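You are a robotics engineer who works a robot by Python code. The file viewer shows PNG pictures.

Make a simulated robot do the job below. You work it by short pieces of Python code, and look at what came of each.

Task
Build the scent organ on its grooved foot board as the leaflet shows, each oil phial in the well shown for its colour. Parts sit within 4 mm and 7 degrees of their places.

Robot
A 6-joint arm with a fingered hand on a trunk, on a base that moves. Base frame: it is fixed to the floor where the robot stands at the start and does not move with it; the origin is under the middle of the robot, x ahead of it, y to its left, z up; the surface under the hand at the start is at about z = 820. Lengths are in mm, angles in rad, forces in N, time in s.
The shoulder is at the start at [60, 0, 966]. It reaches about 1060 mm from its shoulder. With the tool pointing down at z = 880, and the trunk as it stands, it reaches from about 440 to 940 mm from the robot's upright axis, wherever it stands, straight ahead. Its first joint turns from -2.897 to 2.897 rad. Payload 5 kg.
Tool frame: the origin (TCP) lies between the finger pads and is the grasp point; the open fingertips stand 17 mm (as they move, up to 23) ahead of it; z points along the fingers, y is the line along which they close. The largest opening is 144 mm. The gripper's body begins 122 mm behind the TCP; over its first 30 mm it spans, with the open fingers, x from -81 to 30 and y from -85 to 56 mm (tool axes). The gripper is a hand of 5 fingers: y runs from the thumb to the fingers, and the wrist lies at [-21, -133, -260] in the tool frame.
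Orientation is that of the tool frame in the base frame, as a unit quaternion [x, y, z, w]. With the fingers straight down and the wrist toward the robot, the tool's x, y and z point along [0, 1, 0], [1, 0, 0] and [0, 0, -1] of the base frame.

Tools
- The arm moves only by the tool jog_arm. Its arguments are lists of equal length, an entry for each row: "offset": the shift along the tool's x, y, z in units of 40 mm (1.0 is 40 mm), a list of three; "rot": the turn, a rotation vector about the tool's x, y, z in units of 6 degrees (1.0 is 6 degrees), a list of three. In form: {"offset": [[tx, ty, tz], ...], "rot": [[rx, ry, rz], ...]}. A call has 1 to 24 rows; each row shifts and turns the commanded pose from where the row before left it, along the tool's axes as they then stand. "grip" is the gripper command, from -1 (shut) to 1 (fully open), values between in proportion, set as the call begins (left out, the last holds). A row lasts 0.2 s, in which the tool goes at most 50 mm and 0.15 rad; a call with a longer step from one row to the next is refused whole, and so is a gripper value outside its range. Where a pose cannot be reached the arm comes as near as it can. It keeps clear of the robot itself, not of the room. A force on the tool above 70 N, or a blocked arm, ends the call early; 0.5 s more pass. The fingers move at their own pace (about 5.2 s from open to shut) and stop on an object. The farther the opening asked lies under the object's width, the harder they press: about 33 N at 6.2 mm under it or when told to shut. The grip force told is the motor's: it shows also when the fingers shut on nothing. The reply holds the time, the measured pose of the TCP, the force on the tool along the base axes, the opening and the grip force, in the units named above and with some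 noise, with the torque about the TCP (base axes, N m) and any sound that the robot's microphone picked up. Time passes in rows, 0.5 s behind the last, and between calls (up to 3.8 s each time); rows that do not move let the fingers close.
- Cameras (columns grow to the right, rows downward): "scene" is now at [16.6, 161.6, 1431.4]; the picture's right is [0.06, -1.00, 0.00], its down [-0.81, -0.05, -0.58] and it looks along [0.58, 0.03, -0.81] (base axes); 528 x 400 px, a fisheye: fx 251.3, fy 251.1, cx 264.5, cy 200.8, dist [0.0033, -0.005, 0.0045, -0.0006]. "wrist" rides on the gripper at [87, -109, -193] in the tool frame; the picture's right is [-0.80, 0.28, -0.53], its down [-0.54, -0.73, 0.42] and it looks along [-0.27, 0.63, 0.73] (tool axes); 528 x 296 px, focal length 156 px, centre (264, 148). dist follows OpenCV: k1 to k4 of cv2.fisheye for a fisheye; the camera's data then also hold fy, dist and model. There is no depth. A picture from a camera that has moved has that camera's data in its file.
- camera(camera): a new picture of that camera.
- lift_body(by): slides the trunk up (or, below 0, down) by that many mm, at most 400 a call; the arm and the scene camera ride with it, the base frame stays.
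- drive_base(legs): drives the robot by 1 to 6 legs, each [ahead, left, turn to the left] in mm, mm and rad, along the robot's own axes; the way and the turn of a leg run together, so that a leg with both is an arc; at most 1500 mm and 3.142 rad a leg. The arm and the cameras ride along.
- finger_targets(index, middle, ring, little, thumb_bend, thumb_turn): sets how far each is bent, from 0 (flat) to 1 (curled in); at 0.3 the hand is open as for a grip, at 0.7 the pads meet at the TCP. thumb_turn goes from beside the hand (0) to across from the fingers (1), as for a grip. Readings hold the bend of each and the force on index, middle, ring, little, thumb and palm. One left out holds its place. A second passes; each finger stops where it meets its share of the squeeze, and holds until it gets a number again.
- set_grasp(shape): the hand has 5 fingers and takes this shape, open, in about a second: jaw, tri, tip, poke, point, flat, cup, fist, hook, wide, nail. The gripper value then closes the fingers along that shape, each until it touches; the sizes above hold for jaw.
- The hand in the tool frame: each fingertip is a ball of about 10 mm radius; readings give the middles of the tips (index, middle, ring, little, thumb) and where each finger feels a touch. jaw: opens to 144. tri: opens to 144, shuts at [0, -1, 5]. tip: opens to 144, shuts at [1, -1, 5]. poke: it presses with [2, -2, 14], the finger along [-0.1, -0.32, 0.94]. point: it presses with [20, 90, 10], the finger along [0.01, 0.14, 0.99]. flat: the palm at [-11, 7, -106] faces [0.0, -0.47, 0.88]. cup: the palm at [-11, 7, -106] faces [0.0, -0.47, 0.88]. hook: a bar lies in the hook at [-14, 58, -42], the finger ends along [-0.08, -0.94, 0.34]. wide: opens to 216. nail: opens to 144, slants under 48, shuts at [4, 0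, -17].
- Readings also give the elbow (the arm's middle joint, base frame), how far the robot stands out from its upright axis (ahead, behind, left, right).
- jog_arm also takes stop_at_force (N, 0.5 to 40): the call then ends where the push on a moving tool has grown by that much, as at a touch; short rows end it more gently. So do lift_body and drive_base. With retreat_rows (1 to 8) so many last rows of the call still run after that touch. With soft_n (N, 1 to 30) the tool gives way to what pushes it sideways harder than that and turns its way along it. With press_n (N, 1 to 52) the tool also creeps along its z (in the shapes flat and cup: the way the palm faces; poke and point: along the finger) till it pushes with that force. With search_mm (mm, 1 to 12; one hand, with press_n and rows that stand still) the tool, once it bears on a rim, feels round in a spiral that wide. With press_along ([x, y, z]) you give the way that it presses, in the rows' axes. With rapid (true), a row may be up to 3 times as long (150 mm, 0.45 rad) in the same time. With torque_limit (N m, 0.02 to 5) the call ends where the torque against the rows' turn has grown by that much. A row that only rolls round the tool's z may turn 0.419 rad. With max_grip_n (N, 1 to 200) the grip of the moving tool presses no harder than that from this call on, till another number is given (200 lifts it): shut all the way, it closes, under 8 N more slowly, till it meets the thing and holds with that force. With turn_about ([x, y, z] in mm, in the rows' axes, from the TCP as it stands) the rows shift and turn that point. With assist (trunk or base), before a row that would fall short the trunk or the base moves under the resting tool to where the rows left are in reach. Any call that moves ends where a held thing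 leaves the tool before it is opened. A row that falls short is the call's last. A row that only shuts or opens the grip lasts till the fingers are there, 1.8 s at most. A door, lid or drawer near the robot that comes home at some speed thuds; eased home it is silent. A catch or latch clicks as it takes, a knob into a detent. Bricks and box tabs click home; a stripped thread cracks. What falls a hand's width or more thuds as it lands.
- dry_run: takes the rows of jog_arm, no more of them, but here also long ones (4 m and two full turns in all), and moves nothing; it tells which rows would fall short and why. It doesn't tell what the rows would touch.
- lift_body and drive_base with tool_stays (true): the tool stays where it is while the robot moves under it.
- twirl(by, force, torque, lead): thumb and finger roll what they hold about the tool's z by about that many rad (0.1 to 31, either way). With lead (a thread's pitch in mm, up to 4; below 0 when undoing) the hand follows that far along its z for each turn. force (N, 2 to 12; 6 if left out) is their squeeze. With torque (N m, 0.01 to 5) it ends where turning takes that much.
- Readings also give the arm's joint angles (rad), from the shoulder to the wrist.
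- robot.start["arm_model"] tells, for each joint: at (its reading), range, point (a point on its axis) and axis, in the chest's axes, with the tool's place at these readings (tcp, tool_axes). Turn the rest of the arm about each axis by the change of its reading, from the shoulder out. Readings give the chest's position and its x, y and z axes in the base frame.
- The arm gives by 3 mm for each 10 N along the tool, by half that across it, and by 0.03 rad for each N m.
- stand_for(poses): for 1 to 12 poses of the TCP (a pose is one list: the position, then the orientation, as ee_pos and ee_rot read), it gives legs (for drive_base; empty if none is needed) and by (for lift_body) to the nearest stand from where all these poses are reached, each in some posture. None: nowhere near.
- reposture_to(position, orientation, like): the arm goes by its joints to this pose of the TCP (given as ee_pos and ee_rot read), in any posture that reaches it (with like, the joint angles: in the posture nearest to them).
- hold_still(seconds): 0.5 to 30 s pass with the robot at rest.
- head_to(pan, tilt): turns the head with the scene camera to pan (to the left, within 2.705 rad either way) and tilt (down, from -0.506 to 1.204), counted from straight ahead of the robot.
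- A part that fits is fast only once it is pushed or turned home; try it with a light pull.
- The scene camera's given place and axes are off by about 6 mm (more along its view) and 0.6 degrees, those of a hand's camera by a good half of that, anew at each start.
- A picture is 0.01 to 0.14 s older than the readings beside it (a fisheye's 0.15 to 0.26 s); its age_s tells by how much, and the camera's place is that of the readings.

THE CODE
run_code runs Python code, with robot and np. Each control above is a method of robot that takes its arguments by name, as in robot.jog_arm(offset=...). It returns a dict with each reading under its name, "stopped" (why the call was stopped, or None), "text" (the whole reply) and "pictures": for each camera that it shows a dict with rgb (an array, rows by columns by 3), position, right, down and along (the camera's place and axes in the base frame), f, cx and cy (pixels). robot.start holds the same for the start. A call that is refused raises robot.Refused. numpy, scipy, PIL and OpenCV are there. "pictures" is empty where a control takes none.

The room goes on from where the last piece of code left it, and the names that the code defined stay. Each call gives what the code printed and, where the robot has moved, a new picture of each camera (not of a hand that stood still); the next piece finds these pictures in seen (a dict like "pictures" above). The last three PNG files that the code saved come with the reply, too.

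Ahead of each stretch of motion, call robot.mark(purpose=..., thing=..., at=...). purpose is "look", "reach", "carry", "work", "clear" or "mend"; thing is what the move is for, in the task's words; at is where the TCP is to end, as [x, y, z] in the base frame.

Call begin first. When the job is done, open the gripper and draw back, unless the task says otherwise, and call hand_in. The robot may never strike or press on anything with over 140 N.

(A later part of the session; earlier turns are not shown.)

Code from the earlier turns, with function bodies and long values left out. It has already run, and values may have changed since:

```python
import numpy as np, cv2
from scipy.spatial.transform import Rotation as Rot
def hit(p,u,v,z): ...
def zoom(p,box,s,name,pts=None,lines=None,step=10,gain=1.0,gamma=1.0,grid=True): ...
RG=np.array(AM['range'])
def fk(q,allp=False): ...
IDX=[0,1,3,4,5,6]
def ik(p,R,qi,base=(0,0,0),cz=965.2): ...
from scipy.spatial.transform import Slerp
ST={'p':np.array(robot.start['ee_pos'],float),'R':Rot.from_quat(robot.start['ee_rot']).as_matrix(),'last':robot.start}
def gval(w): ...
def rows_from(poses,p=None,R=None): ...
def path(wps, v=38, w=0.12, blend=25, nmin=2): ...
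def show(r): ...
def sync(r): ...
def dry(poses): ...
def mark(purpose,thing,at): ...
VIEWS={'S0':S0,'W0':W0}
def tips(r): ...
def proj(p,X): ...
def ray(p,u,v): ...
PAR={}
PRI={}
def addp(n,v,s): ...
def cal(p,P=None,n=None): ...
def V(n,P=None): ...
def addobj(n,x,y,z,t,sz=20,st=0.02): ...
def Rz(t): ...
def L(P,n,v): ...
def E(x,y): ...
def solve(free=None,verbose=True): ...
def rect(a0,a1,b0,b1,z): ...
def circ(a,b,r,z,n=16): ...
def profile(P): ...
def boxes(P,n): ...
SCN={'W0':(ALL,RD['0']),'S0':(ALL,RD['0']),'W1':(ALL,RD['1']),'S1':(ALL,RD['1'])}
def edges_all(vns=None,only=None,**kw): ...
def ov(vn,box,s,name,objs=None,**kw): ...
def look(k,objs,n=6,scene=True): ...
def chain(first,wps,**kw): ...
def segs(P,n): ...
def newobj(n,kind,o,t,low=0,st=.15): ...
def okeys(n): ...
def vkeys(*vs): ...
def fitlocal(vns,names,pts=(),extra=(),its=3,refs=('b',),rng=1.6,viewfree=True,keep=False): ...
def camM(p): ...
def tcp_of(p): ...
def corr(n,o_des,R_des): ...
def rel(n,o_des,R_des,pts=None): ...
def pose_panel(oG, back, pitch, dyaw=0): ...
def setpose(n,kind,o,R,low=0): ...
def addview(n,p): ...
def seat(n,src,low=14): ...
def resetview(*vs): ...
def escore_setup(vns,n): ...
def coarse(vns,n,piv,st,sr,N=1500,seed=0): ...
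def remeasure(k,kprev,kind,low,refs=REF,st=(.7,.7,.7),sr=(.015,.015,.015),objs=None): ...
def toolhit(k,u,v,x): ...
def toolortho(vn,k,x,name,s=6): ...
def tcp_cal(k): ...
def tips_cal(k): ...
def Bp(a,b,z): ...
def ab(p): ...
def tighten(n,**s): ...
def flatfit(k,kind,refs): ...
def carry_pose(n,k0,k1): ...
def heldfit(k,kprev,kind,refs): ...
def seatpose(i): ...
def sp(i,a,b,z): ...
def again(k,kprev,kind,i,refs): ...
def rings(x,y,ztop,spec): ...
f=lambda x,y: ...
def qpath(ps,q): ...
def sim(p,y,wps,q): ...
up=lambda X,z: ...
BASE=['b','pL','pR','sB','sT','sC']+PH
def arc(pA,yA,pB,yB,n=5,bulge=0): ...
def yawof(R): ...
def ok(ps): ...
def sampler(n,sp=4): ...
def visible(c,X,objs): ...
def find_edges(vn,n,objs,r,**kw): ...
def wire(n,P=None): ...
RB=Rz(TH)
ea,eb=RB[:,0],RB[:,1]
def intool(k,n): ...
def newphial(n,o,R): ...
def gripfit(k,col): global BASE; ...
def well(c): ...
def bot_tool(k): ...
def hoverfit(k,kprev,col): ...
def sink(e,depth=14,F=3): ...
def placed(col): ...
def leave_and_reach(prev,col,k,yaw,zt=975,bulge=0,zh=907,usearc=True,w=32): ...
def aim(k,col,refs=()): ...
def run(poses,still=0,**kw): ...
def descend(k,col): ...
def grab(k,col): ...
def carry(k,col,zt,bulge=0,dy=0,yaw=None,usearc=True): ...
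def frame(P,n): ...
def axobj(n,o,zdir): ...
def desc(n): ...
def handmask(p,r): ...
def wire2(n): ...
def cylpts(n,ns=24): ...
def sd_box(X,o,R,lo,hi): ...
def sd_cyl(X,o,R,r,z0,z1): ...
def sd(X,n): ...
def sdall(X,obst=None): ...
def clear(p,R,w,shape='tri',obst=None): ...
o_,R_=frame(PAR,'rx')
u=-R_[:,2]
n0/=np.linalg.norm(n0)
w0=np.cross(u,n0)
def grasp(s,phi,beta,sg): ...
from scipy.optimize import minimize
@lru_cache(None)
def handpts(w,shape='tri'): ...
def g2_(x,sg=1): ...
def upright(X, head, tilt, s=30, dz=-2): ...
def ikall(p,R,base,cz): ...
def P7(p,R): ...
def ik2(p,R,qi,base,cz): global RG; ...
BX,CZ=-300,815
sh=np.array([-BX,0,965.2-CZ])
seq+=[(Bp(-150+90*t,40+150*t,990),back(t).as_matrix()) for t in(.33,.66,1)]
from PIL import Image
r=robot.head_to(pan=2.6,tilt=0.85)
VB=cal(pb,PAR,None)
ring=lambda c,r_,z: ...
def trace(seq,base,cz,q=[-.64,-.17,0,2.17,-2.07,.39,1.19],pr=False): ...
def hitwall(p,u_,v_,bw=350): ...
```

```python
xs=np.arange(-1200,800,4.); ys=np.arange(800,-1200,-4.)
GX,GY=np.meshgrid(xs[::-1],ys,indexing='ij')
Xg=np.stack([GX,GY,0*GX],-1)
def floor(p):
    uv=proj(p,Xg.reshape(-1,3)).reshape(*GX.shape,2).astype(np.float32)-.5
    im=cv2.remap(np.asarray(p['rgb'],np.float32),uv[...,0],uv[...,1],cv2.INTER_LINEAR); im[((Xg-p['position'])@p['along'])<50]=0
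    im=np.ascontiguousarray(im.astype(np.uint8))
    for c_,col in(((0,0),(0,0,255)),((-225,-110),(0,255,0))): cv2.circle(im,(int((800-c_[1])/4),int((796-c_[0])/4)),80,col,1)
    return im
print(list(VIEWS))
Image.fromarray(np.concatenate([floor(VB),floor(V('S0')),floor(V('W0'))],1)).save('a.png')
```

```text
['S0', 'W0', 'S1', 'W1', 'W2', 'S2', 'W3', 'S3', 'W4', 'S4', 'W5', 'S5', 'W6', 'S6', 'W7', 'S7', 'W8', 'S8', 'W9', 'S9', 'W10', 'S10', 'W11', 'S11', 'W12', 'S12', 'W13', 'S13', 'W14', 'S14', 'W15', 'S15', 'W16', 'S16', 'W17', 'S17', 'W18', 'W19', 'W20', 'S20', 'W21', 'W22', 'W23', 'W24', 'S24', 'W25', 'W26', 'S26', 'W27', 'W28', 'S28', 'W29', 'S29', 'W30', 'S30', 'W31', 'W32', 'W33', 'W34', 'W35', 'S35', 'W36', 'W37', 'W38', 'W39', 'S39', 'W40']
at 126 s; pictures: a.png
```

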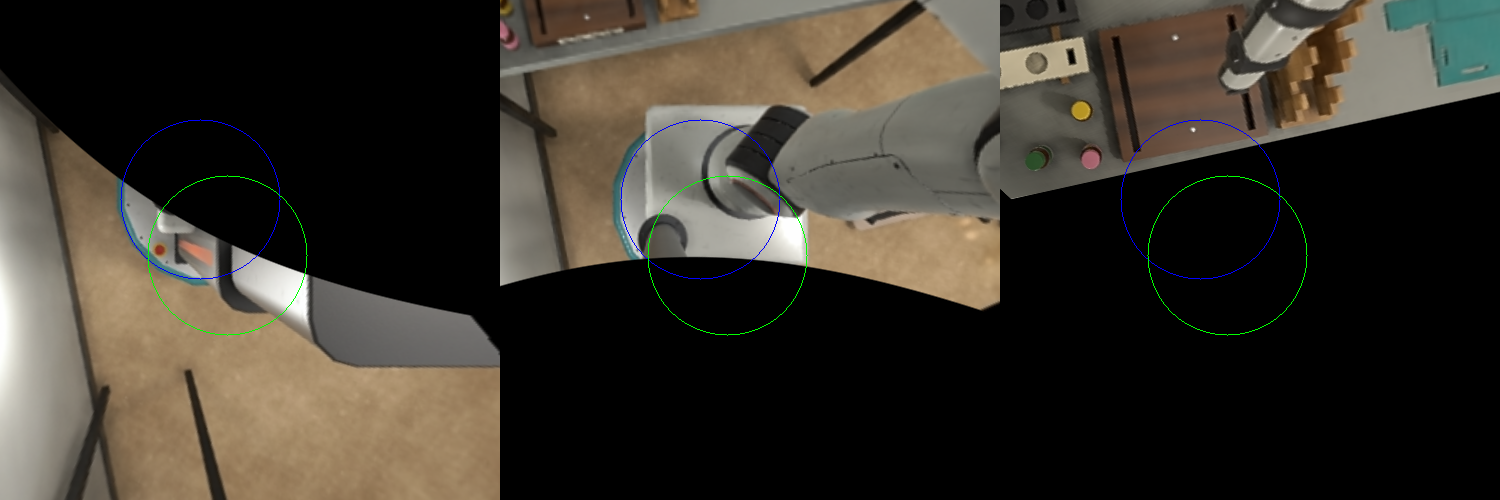

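```python
for cz in (845,865,885,905):
    o=trace(seq[:11],(-240,-85,0),cz); print(cz,round(min(x[1] for x in o),2),o[9][2][IDX].round(2),o[10][2][IDX].round(2))
mark('mend','red oil phial',ST['p']+[-240,-85,-100])
r=robot.head_to(pan=0.36,tilt=0.66)
r=robot.drive_base(legs=[[-240,-85,0]]); show(r); print(r['robot x, y, heading'])
assert not r['stopped']
r=robot.lift_body(by=-100); show(r); ST['last']=r; sync(r); print(r['text'])
```

```text
845 0.22 [-1.12  0.69  1.42 -2.13  2.4   2.76] [-1.23  0.65  1.46 -2.2   2.58  2.65]
865 0.2 [-1.12  0.71  1.43 -2.11  2.38  2.81] [-1.23  0.67  1.47 -2.16  2.55  2.72]
885 0.15 [-1.12  0.74  1.44 -2.08  2.35  2.86] [-1.23  0.7   1.48 -2.12  2.52  2.78]
905 0.1 [-1.12  0.77  1.44 -2.06  2.33  2.9 ] [-1.23  0.73  1.48 -2.09  2.48  2.83]
t 130.0 stop None pos [88.5, 208.2, 1000.0] yaw 0.1826 z [ 0.0031 -0.0026 -1.    ] F [0.1, 0.1, -0.6] T [0.0, 0.02, 0.01] w 43.7 gf 0.0 ff [0.1, 0.1, 0.0, 0.0, 0.0, 0.1]
[-233.7, -79.4, -0.004]
t 131.8 stop None pos [87.8, 207.4, 901.0] yaw 0.1813 z [ 0.0018 -0.0041 -1.    ] F [-0.4, 0.1, -0.5] T [0.0, -0.01, 0.03] w 43.7 gf 0.1 ff [0.0, 0.0, 0.0, 0.0, 0.1, 0.0]
clock: 131.8
ee_pos: [87.8, 207.4, 901.0]
ee_rot: [0.64, 0.768, -0.001, 0.002]
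force: [-0.4, 0.1, -0.5]
wrist_torque: [0.0, -0.01, 0.03]
width: 43.7
grip_force: 0.1
shape: tri
bend: [0.58, 0.58, 0.95, 0.96, 0.58, 1.0]
finger forces: [0.0, 0.0, 0.0, 0.0, 0.1, 0.0]
fingertips: [[12.5, 32.2, 6.5], [-12.4, 32.3, 4.7], [-34.7, -10.1, -78.4], [-50.6, -12.7, -86.7], [-0.8, -33.1, 3.6]]
joint angles: [-1.072, -0.489, 0.0, 2.241, -0.911, 1.21, 0.766]
elbow: [-235.1, -197.6, 1198.6]
trunk travel left (down, up): [-275.0, 315.0]
robot x, y, heading: [-233.8, -79.5, -0.004]
stands out: [410.0, 319.0, 372.0, 319.0]
chest position: [-234.1, -80.6, 866.5]
chest axes: [[1.0, -0.0016, 0.0001], [0.0016, 1.0, -0.0008], [-0.0001, 0.0008, 1.0]]
head pan, tilt: [0.358, 0.661]
at 132 s; pictures: scene, wrist
```

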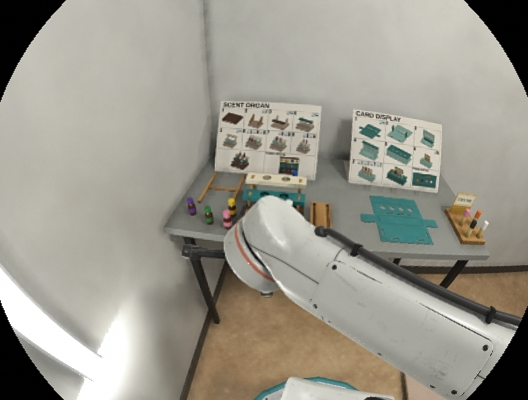

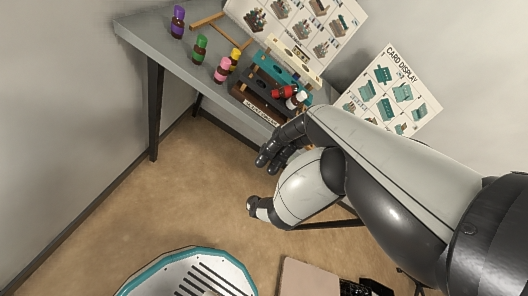

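```python
look('41',BASE+['rx'],n=10)
ov('W41',(160,0,330,135),7,'a.png',gain=1.2)
zoom(V('W41'),(250,65,320,125),15,'b.png',grid=False,gain=1.3,gamma=.8)
ov('S41',(170,160,340,240),7,'c.png',gain=1.2)
```

```text
at 132 s; pictures: a.png, b.png, c.png
```

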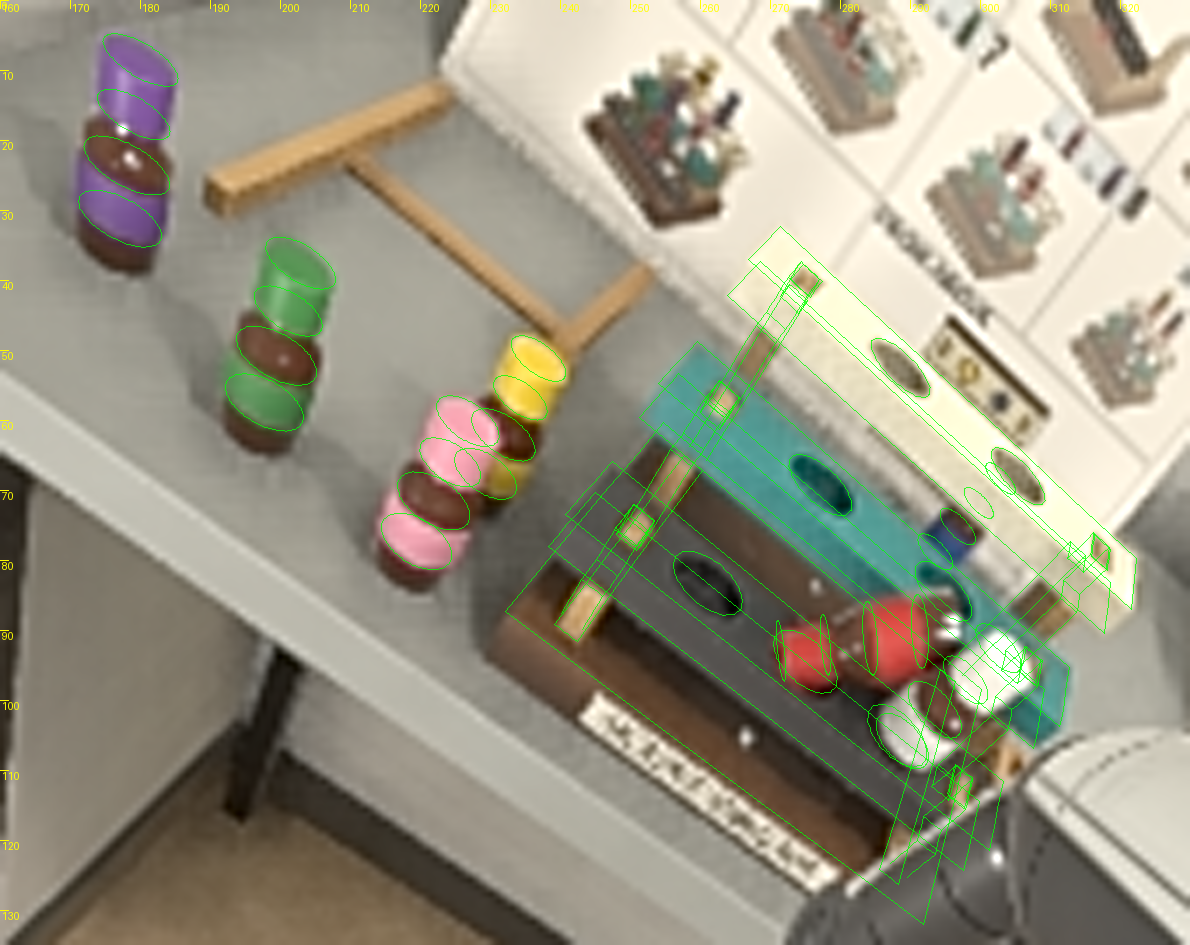

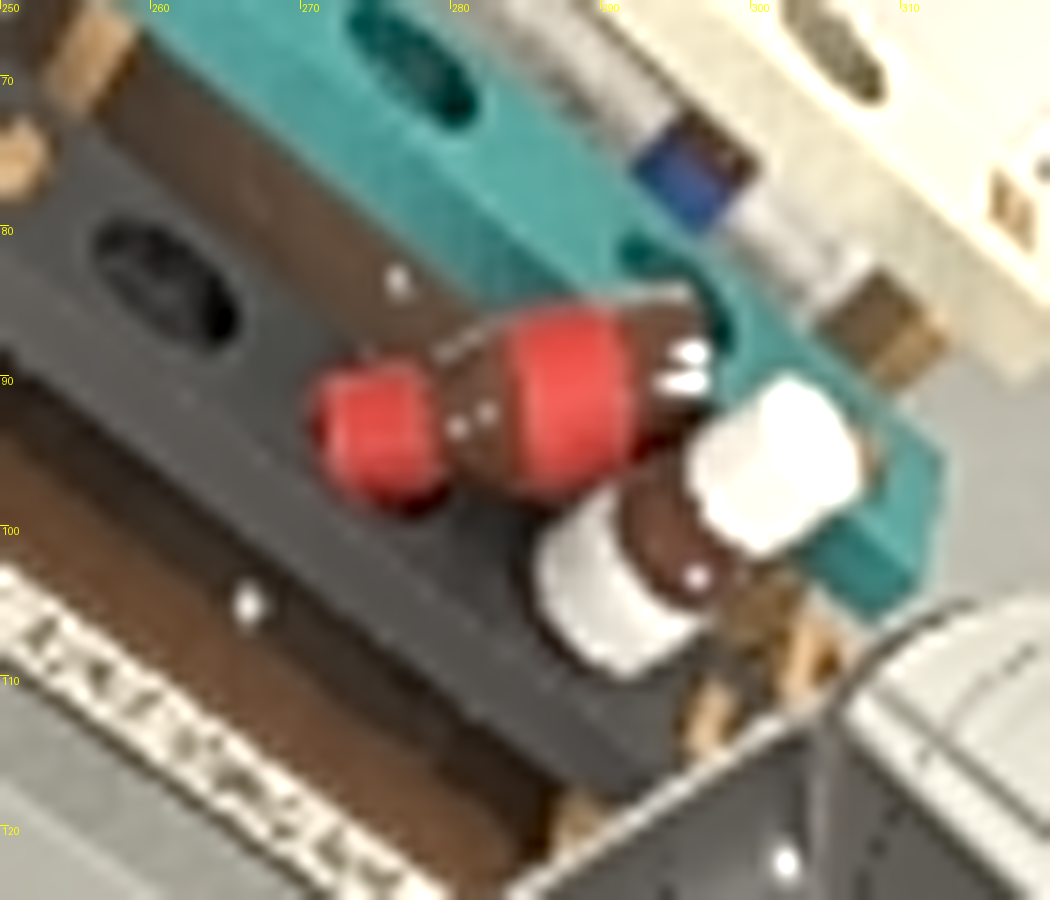

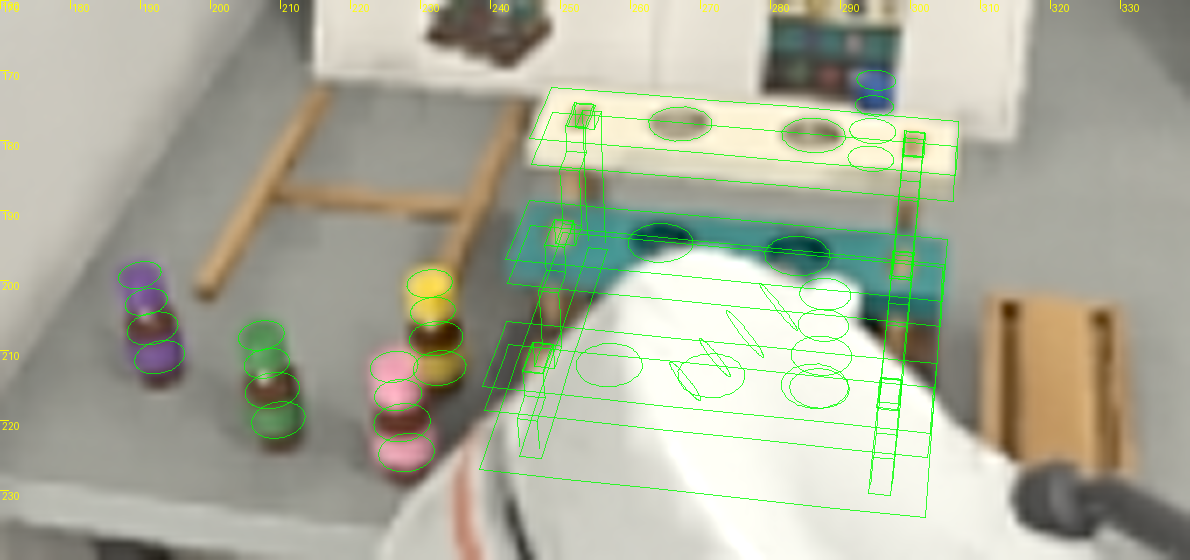

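```python
print(SCN['W40'][0],SCN['W39'][0])
fitlocal(['W41'],[],refs=[x for x in BASE if x not in('zwhite',)],its=3,rng=2)
print([round(PAR[k],4) for k in vkeys('W41')])
desc('rx')
fitlocal(['W40','W41'],['rx'],refs=(),viewfree=False,rng=1.6); desc('rx')
print({k:PRI[k] for k in okeys('zwhite')})
tighten('zwhite',ra=.08,rb=.08,x=3,y=3)
fitlocal(['W40','W41'],['zwhite'],refs=(),viewfree=False,rng=1.6); desc('zwhite'); print(ab(well('white')),ab(well('red')),ab(well('green')))
zoom(V('W41'),(250,65,320,125),15,'b.png',lines=wire2('rx')+wire2('zwhite'),grid=False,gain=1.1,gamma=.8)
uv=proj(V('W40'),L(PAR,'rx',[0,0,-30])).astype(int)
zoom(V('W40'),(uv[0]-35,uv[1]-30,uv[0]+35,uv[1]+35),15,'a.png',lines=wire2('rx')+wire2('zwhite'),grid=False,gain=1.1,gamma=.8)
```

```text
['b', 'pL', 'pR', 'sB', 'sT', 'sC', 'yellow', 'pink', 'green', 'purple', 'blue', 'zwhite', 'rx'] ['b', 'pL', 'pR', 'sB', 'sT', 'sC', 'yellow', 'pink', 'green', 'purple', 'blue', 'zwhite', 'rx']
rms 0.73 666 
[np.float64(-0.2783), np.float64(-1.582), np.float64(0.6816), np.float64(-0.0009), np.float64(0.0), np.float64(-0.0004)]
rx cap [-57.1  10.5 877. ] bottom [-33.1 -32.7 911. ] heading -61.0 elev 34.5
rms 0.79 85 rxx 318.4±0.7; rxy 289.7±0.4; rxz 871.8±0.6; rxt -1.771e-24±0.001; rxra 2.186±0.02; rxrb 2.399±0.02
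rx cap [-53.    6.5 871.8] bottom [-36.2 -30.5 916. ] heading -65.6 elev 47.5
{'zwhitex': (328.01872456775146, 20), 'zwhitey': (238.52899179473633, 20), 'zwhitez': (927.1644779302588, 20), 'zwhitet': (np.float64(0.0), 0.2), 'zwhitera': (0.0, 0.15), 'zwhiterb': (0.0, 0.15)}
rms 0.59 72 zwhitex 325.9±1; zwhitey 234.5±0.4; zwhitez 928±0.7; zwhitet -0.008909±0.2; zwhitera 0.08727±0.02; zwhiterb -0.1008±0.03
zwhite cap [-56.  -49.2 928. ] bottom [-49.  -45.2 868.5] heading 29.5 elev -82.4
[-50.9 -43.6 876.2] [-5.080e+01  4.000e-01  8.761e+02] [-50.6  44.4 876.1]
at 132 s; pictures: b.png, a.png
```

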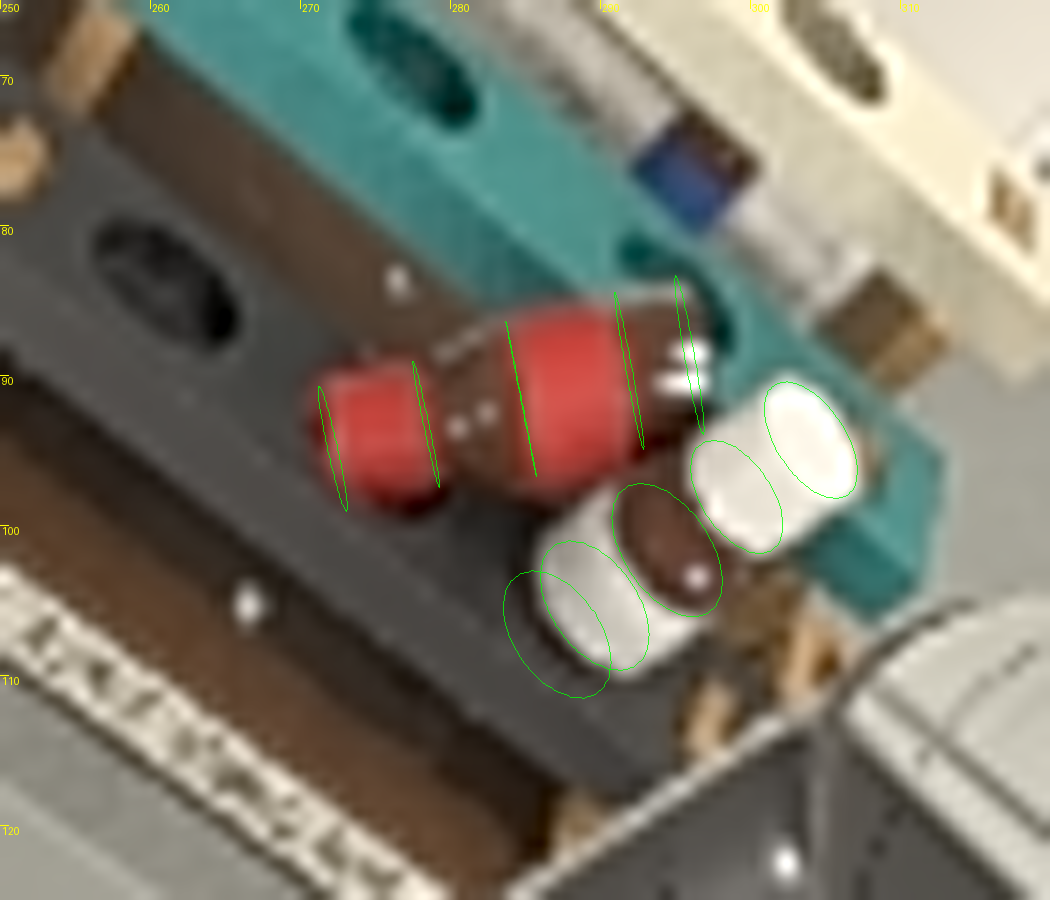

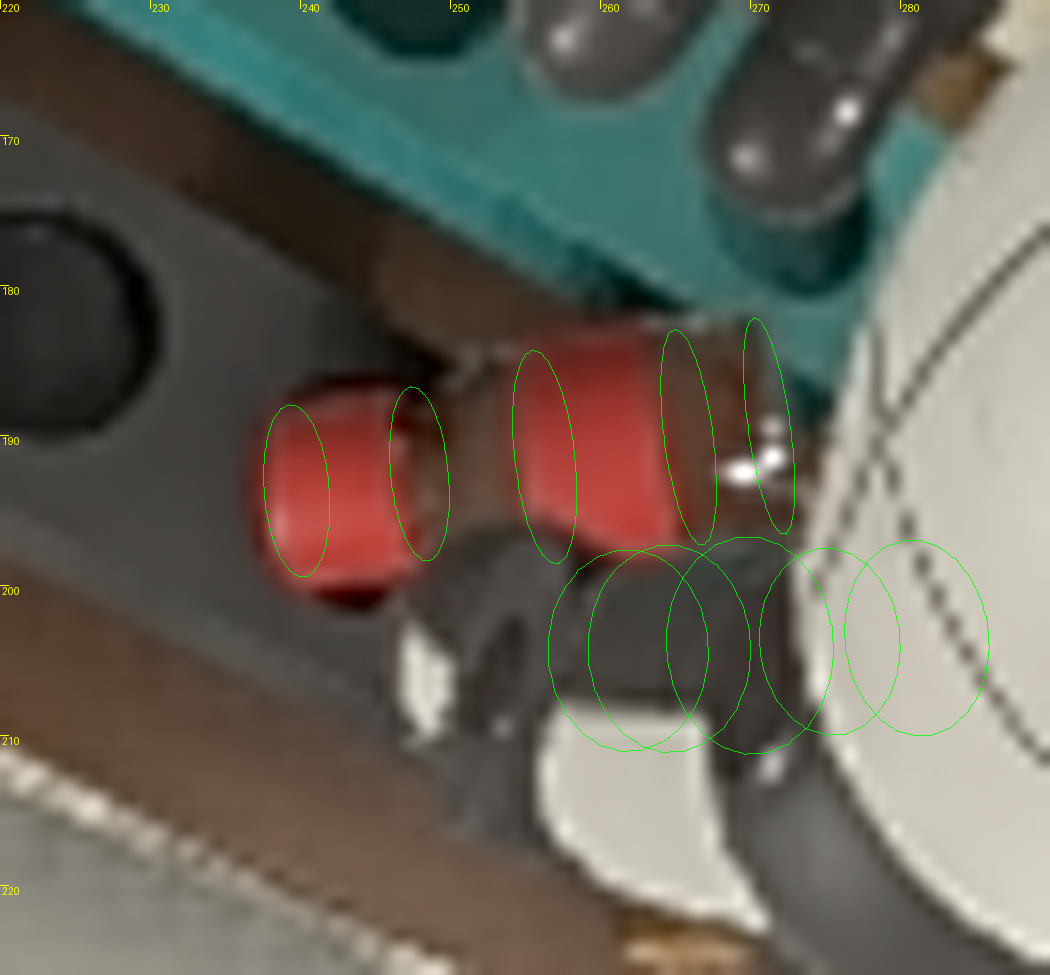

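```python
def raycyl(c,D,o,R,rad,z0,z1):
    cl=(c-o)@R; Dl=D@R; A=Dl[:,0]**2+Dl[:,1]**2+1e-12; B=cl[0]*Dl[:,0]+cl[1]*Dl[:,1]; C=cl[0]**2+cl[1]**2-rad*rad; ds=B*B-A*C; sq=np.sqrt(np.maximum(ds,0))
    ta,tb=(-B-sq)/A,(-B+sq)/A; dz=np.where(np.abs(Dl[:,2])<1e-9,1e-9,Dl[:,2]); t0,t1=(z0-cl[2])/dz,(z1-cl[2])/dz
    lo=np.maximum(ta,np.minimum(t0,t1)); hi=np.minimum(tb,np.maximum(t0,t1)); return np.where((ds>0)&(hi>lo),lo,np.inf)
```

```text
at 132 s; pictures: none, as the robot has not moved
```

```python
lw=[((np.array(l)-frame(PAR,'pink')[0])@frame(PAR,'pink')[1]) for l in wire('pink')]; RINGS=[(np.hypot(*l[0,:2]),l[0,2]) for l in lw]; print(np.round(RINGS,1))
def redsetup(vn,n,half=26,ss=3,excl=None):
    p=V(vn); uv=proj(p,L(PAR,n,[0,0,-28])).astype(int); x0,y0=uv-half; N=2*half
    g=(np.arange(N*ss)+.5)/ss; U,W=np.meshgrid(x0+g,y0+g); a=(U-p['cx'])/p['f']; b=(W-p['cy'])/p['f']; x,y=a,b
    for i in range(8): k=1+p['k1']*(x*x+y*y); x,y=a/k,b/k
    D=(x[...,None]*p['right']+y[...,None]*p['down']+p['along']).reshape(-1,3); D/=np.linalg.norm(D,axis=1)[:,None]
    im=np.asarray(p['rgb'],float)[y0:y0+N,x0:x0+N]; red=np.clip((im[...,0]-im[...,1]-30)/(95-30),0,1)
    c=p['position']; t=(876.1-c[2])/D[:,2]; Xs=c+t[:,None]*D; inw=np.linalg.norm((Xs-well('red'))[:,:2],axis=1)<14; tmax=np.where(inw|(t<0),np.inf,t)
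    wt=np.ones((N,N))
    if excl is not None:
        m=np.zeros((N,N),np.uint8); cv2.fillPoly(m,[np.int32(np.array(excl)-[x0,y0])],1); wt[m>0]=0
    return dict(c=c,D=D,red=red,tmax=tmax,wt=wt,N=N,ss=ss,im=im)
def redrender(S,o,R):
    c,D=S['c'],S['D']; tr=np.minimum(raycyl(c,D,o,R,RINGS[0][0],RINGS[1][1],0),raycyl(c,D,o,R,RINGS[2][0],RINGS[3][1],RINGS[2][1]))
    tg=np.minimum(raycyl(c,D,o,R,RINGS[2][0]-.15,-60,-26),raycyl(c,D,o,R,8,-26,-15))
    m=((tr<tg)&(tr<S['tmax'])).astype(np.float32).reshape(S['N']*S['ss'],-1)
    return cv2.resize(cv2.GaussianBlur(m,(0,0),S['ss']*.35),(S['N'],S['N']),interpolation=cv2.INTER_AREA)
def redfit(n,SS,name='a.png'):
    ks=[n+k for k in('x','y','z','ra','rb')]; x0=np.array([PAR[k] for k in ks]); sc=np.array([1,1,1,.04,.04])
    def pose(x):
        P=dict(zip(ks,x0+x*sc)); o,R=frame(P,n); R0=frame(PAR,n)[1]; return o+28*(R[:,2]-R0[:,2]),R
    f=lambda x: sum((S['wt']*(redrender(S,*pose(x))-S['red'])**2).sum() for S in SS)
    x=np.zeros(5)
    for st_ in(2,1): rs=minimize(f,x,method='Nelder-Mead',options=dict(initial_simplex=np.r_[[x],x+st_*np.eye(5)],xatol=.05,fatol=.02,maxfev=400)); x=rs.x
    print('cost',round(f(np.zeros(5)),1),round(rs.fun,1)); o,R=pose(x); PAR.update(zip(ks,[*o,*(x0+x*sc)[3:]])); desc(n)
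    rows=[np.concatenate([S['im'],np.stack([S['red'],redrender(S,o,R),.5*(1-S['wt'])],-1)*255],0) for S in SS]
    Image.fromarray(cv2.resize(np.concatenate(rows,1).astype(np.uint8),None,fx=8,fy=8,interpolation=cv2.INTER_NEAREST)).save(name)
S40=redsetup('W40','rx',excl=[(247,200),(252,195),(256,195),(259,198),(274,198),(274,230),(245,230)]); S41=redsetup('W41','rx')
redfit('rx',[S40,S41])
```

```text
[[ 10.3   0. ]
 [ 10.3 -16.1]
 [ 12.5 -32.2]
 [ 12.5 -50.1]]
cost 37.5 22.5
rx cap [-55.3   6.4 872.8] bottom [-40.5 -31.8 916.7] heading -68.8 elev 47.0
at 132 s; pictures: a.png
```

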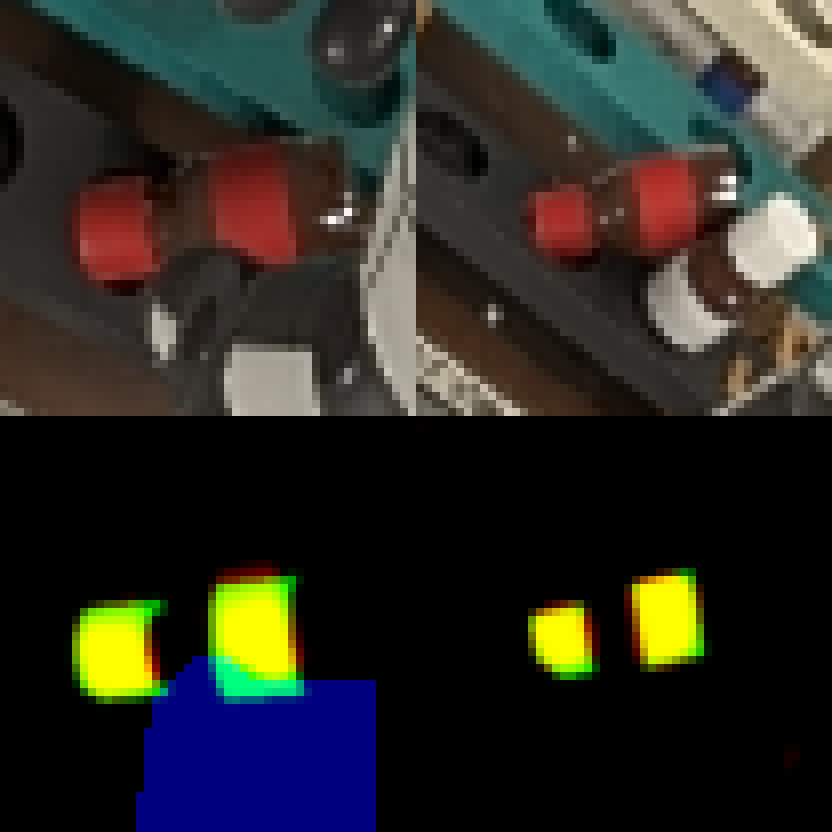

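```python
def setrx():
    global o_,R_,u,n0,w0
    o_,R_=frame(PAR,'rx'); u=-R_[:,2]; n0=np.cross([0,0,1.],u); n0/=np.linalg.norm(n0); w0=np.cross(u,n0)
print('old',RB.T@n0,RB.T@w0,RB.T@u if np.ndim(u) else u)
c_=Bp(-55,8,874.5); f_=Bp(-35,-31.5,914); axobj('rx',c_,c_-f_); desc('rx'); setrx(); print('new',RB.T@n0,RB.T@w0,RB.T@u)
pG,RG_=g2_([30,27,-10,0,-2]); print(ab(pG),(RB.T@RG_).round(2), clear(pG,RG_,30)[:2])
pre=pG-RG_[:,2]*75
ps=path([(Bp(-190,10,945),Slerp([0,1],Rot.from_matrix([ST['R'],RG_]))(.7).as_matrix()),(pre,RG_)],v=30,w=.125,blend=40)
print([(tuple(ab(p).round().tolist()),round(clear(p,R,44)[0])) for p,R in ps]); print(ok(ps+[(pG+(pre-pG)/2,RG_),(pG,RG_)]))
```

```text
old [0.87491205 0.48428185 0.        ] [-0.27460942  0.49611418  0.82368706] [ 0.39889669 -0.72065374  0.56704464]
rx cap [-55.    8.  874.5] bottom [-34.8 -31.9 914.4] heading -63.1 elev 41.7
new [0.89215716 0.45172514 0.        ] [-0.30072476  0.5939314   0.7461971 ] [ 0.33707599 -0.66572508  0.66572508]
[-49.1  -8.3 898.5] [[-0.22  0.66  0.72]
 [ 0.6   0.67 -0.43]
 [-0.77  0.34 -0.54]] (-0.603264632898469, 'sT')
[((-289.0, -29.0, 904.0), 148), ((-277.0, -24.0, 908.0), 143), ((-262.0, -18.0, 915.0), 135), ((-247.0, -12.0, 921.0), 126), ((-232.0, -6.0, 927.0), 119), ((-217.0, -1.0, 934.0), 114), ((-202.0, 5.0, 939.0), 108), ((-182.0, 10.0, 942.0), 96), ((-158.0, 15.0, 943.0), 79), ((-131.0, 20.0, 941.0), 63), ((-112.0, 23.0, 940.0), 55), ((-103.0, 24.0, 939.0), 52)]
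True
at 132 s; pictures: scene, wrist
```

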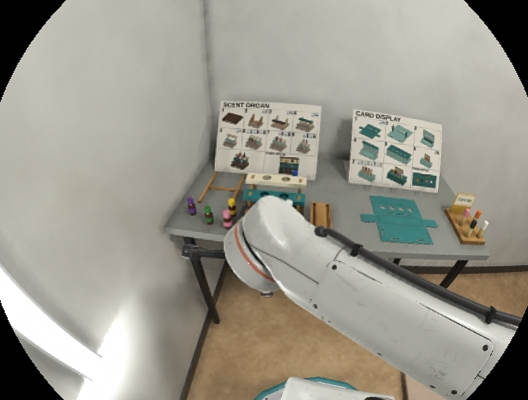

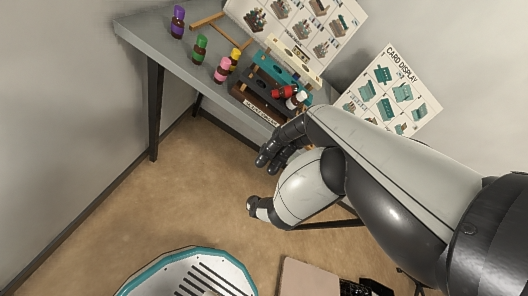

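```python
mark('mend','red oil phial',pG); r=run(ps,still=1,grip=gval(31)); print(r['fingertips'],r['joint angles'])
look('42',BASE+['rx'],n=10)
fitlocal(['W42'],[],refs=[x for x in BASE if x not in('zwhite',)],its=3,rng=2.2); print([round(PAR[k],4) for k in vkeys('W42')])
uv=proj(V('W42'),L(PAR,'rx',[0,0,-30])).astype(int)
zoom(V('W42'),(uv[0]-45,uv[1]-35,uv[0]+45,uv[1]+45),12,'a.png',lines=wire2('rx')+wire2('zwhite')+wire('sB')+wire('sT'),pts=tips_cal('42'),grid=False,gain=1.1,gamma=.8)
zoom(V('W42'),(uv[0]-45,uv[1]-35,uv[0]+45,uv[1]+45),12,'b.png',grid=False,gain=1.1,gamma=.8)
ov('S42',(220,160,320,240),10,'c.png',objs=['rx','zwhite'],gain=1.2)
```

```text
t 134.7 stop None pos [264.9, 298.7, 936.9] yaw 0.9862 z [ 0.7887 -0.2919 -0.5411] F [0.5, -0.6, -0.4] T [0.0, -0.01, -0.02] w 30.5 gf 0.0 ff [0.0, 0.1, 0.1, 0.0, 0.0, 0.0]
    {"joints allow a turn about the tool's z of": [3.316, -0.524]}
[[12.2, 26.1, 5.7], [-11.5, 26.5, 5.5], [-34.8, -9.9, -79.2], [-51.9, -11.5, -88.9], [-0.5, -26.9, 3.2]] [-1.107, -0.099, 0.0, 2.192, -1.991, 0.979, 0.892]
rms 0.96 422 
[np.float64(-0.9064), np.float64(-1.7639), np.float64(-0.8394), np.float64(0.0009), np.float64(-0.0001), np.float64(-0.0062)]
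at 135 s; pictures: scene, wrist, a.png, b.png, c.png
```

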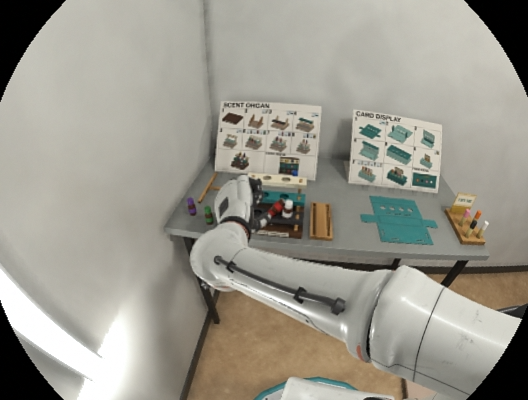

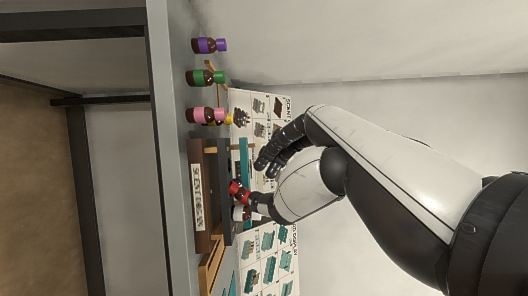

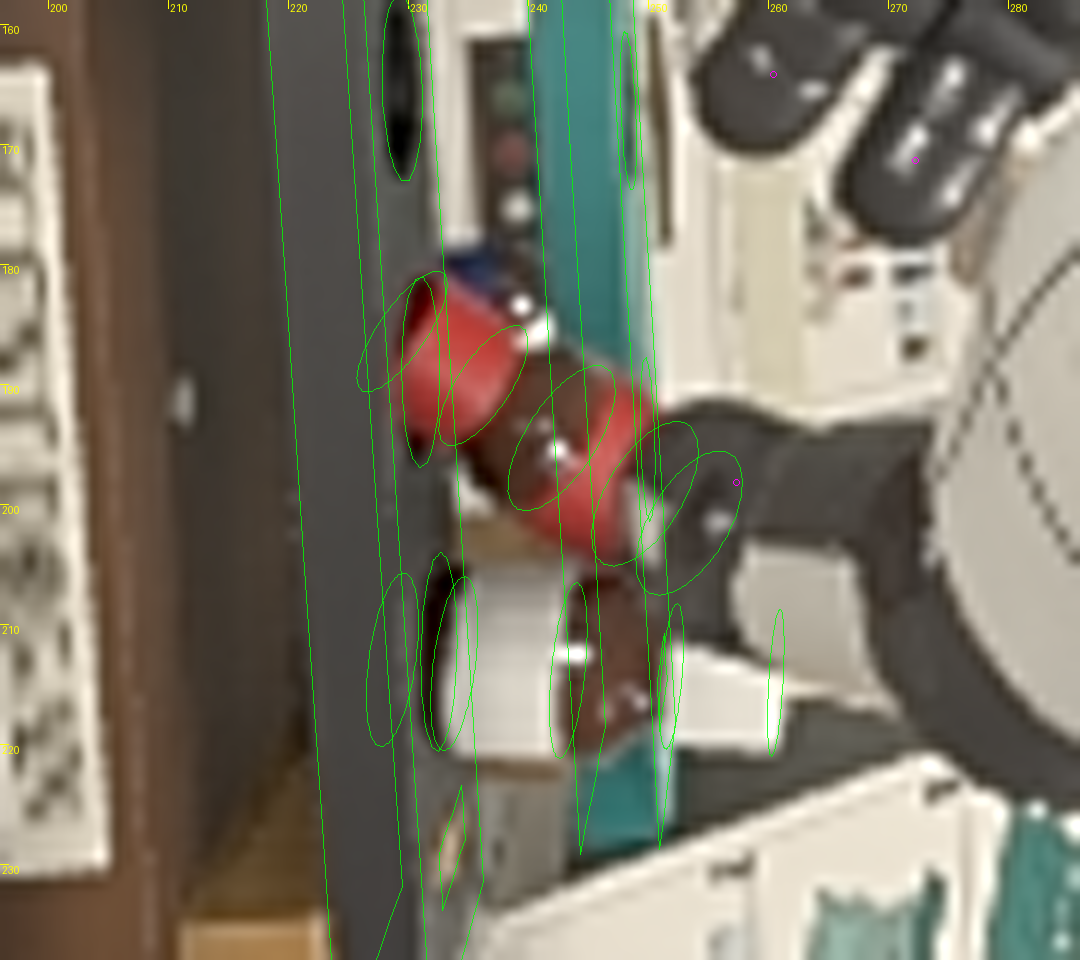

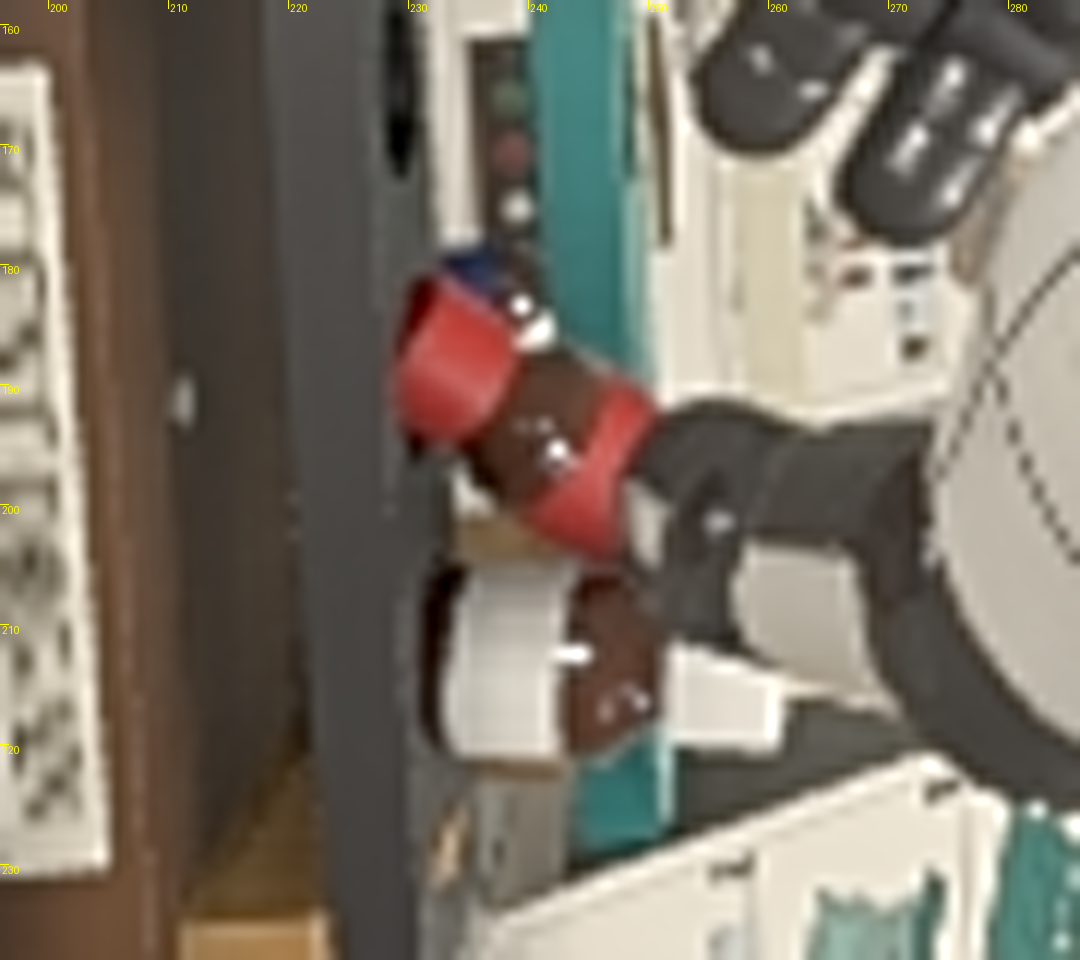

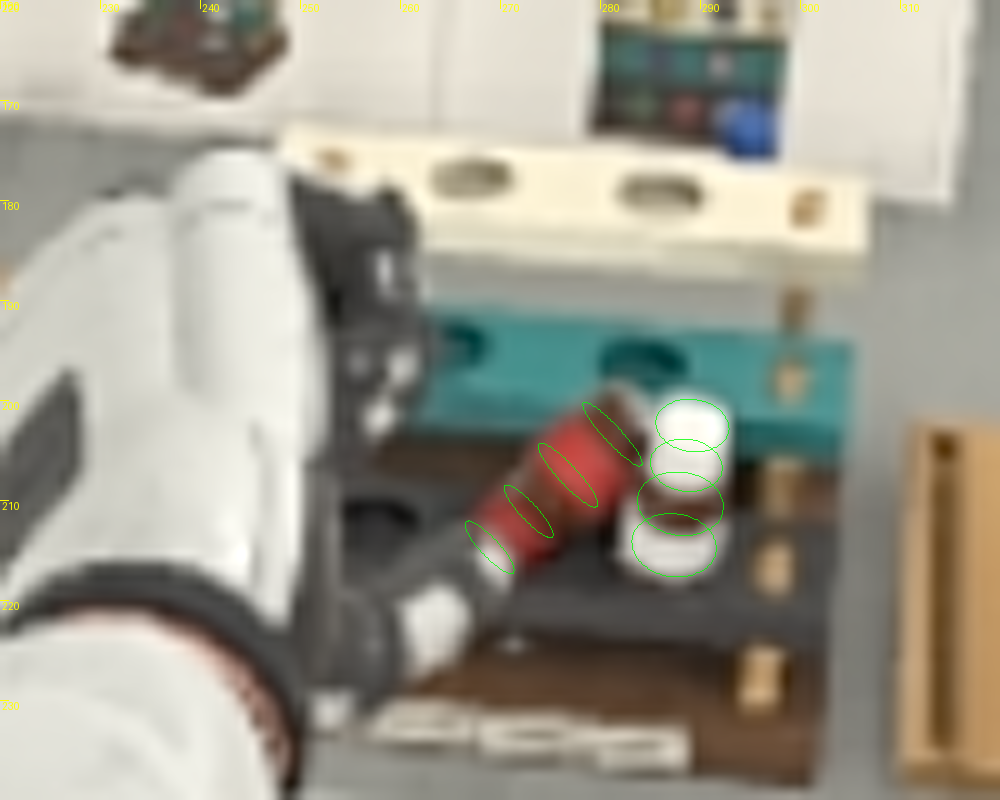

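```python
S42=redsetup('W42','rx',excl=[(251,192),(247,198),(247,206),(270,215),(270,188)])
redfit('rx',[S40,S41,S42]); setrx()
fitlocal(['W41','W42'],['zwhite'],refs=(),viewfree=False,rng=1.6); desc('zwhite')
def rep(x,w=30):
    p,R=g2_(x); D={}
    for d_ in(0,4,8,14,22): 
        for n,v_ in clear(p-R[:,2]*d_,R,w,obst=['sB','sT','sC','zwhite','pL'])[2].items(): D[n]=min(D.get(n,99),v_)
    return D
print({k:round(v,1) for k,v in rep([30,27,-10,0,-2]).items()})
for s_ in(26,28,30,32,34):
  for dz in(-2,):
    f=lambda y:-min(rep([s_,y[0],y[1],np.clip(y[2],-1.5,1.5),dz]).values())+.004*y[1]**2
    rs=min((minimize(f,x0,method='Nelder-Mead',options=dict(initial_simplex=np.r_[[x0],np.array(x0)+np.diag([8,8,1])],maxfev=120)) for x0 in([27,-10,0],[10,0,0])),key=lambda r:r.fun)
    print(s_,dz,rs.x.round(1),{k:round(v,1) for k,v in rep([s_,*rs.x[:2],np.clip(rs.x[2],-1.5,1.5),dz]).items() if v<10})
```

```text
cost 65.0 39.3
rx cap [-54.7   6.9 872.6] bottom [-38.9 -31.6 915.8] heading -67.7 elev 46.1
rms 0.7 94 zwhitex 322.3±0.9; zwhitey 234.9±0.3; zwhitez 929.7±0.3; zwhitet -0.005088±0.2; zwhitera 0.08907±0.03; zwhiterb -0.1306±0.03
zwhite cap [-59.4 -48.1 929.7] bottom [-50.7 -44.4 870.5] heading 23.1 elev -80.9
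{'sB': 1.4, 'sT': -0.7, 'sC': 40.7, 'zwhite': 0.6, 'pL': 28.3, 'table': 56.1, 'wall': 99, 'rack': 93.7}
26 -2 [28.7 -4.8 -0.3] {'sB': -1.5, 'sT': -1.5, 'zwhite': 2.7}
28 -2 [31.7 -2.2  1.5] {'sB': -0.4, 'sT': -0.4, 'zwhite': 0.6}
30 -2 [27.4 -9.7 -1.5] {'sB': 0.9, 'sT': 0.4, 'zwhite': 0.4}
32 -2 [25.  -6.7 -2.3] {'sB': 3.6, 'sT': -0.2, 'zwhite': -0.2}
34 -2 [22.3 -1.6 -2.7] {'sB': 6.1, 'sT': -0.9, 'zwhite': -0.9}
at 135 s; pictures: a.png
```

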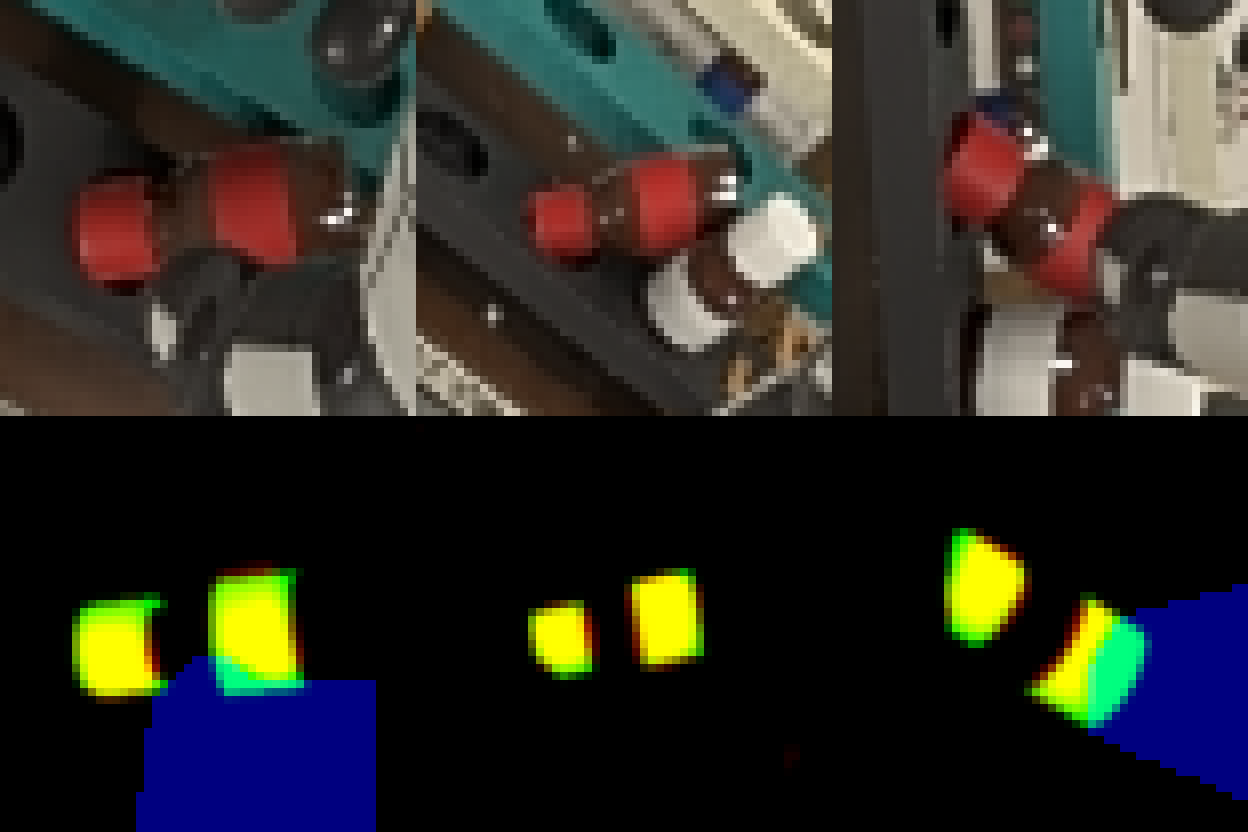

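```python
c_=Bp(-55,7.2,873.3); f_=Bp(-37.5,-31.7,915.3); axobj('rx',c_,c_-f_); desc('rx'); setrx()
XG=[30,27,-10,-.8,-2.3]; pG,RG_=g2_(XG); print(ab(pG),{k:round(v,1) for k,v in rep(XG).items()})
def cmd(k,p,R):
    # commanded pose that puts the true tool (as calibrated in view k) at p,R
    o,Rc=tcp_cal(k); return ST['p']+(p-o), R@Rc.T@ST['R']
print('true-cmd',tcp_cal('42')[0]-ST['p'],Rot.from_matrix(ST['R'].T@tcp_cal('42')[1]).as_rotvec())
pc,Rc=cmd('42',pG,RG_)
ps=path([(pc-Rc[:,2]*45,Rc),(pc-Rc[:,2]*14,Rc)],v=16,blend=10); assert ok(ps+[(pc,Rc)])
r=run(ps,still=1); print(r['fingertips'])
look('43',BASE+['rx'],n=10)
fitlocal(['W43'],[],refs=[x for x in BASE if x not in('zwhite',)],its=3,rng=2.2); print([round(PAR[k],4) for k in vkeys('W43')])
o,Rt=tcp_cal('43'); print('to go (tool)',Rt.T@(pG-o),Rot.from_matrix(Rt.T@RG_).as_rotvec())
uv=proj(V('W43'),L(PAR,'rx',[0,0,-30])).astype(int)
zoom(V('W43'),(uv[0]-45,uv[1]-40,uv[0]+45,uv[1]+40),12,'a.png',lines=wire2('rx')+wire2('zwhite')+wire('sB')+wire('sT'),pts=tips_cal('43'),grid=False,gain=1.1,gamma=.8)
ov('S43',(230,165,320,235),11,'c.png',objs=['rx','zwhite'],pts=tips_cal('43'),gain=1.2)
```

```text
rx cap [-55.    7.2 873.3] bottom [-37.5 -31.8 915.4] heading -65.8 elev 44.6
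[-51.1  -8.7 898. ] {'sB': 1.3, 'sT': 0.2, 'sC': 41.7, 'zwhite': -0.2, 'pL': 30.4, 'table': 56.2, 'wall': 99, 'rack': 92.3}
true-cmd [-2.38955096  1.51888792 -1.78955261] [ 0.00447529  0.00014414 -0.00758486]
t 136.3 stop None pos [313.1, 277.9, 905.4] yaw 0.9548 z [ 0.7915 -0.3465 -0.5035] F [0.6, 0.4, 0.4] T [0.0, 0.03, 0.01] w 30.5 gf 0.1 ff [0.1, 0.1, 0.1, 0.0, 0.0, 0.0]
    {"joints allow a turn about the tool's z of": [3.316, -0.524]}
[[12.2, 26.1, 5.7], [-11.5, 26.5, 5.5], [-34.8, -9.9, -79.2], [-51.9, -11.5, -88.9], [-0.5, -26.9, 3.2]]
rms 0.96 395 
[np.float64(-1.8522), np.float64(-1.54), np.float64(-1.5015), np.float64(-0.001), np.float64(-0.0015), np.float64(-0.0038)]
to go (tool) [-0.03570554  0.8851154  14.25026821] [-0.00118665 -0.00070998 -0.00389886]
at 136 s; pictures: scene, wrist, a.png, c.png
```

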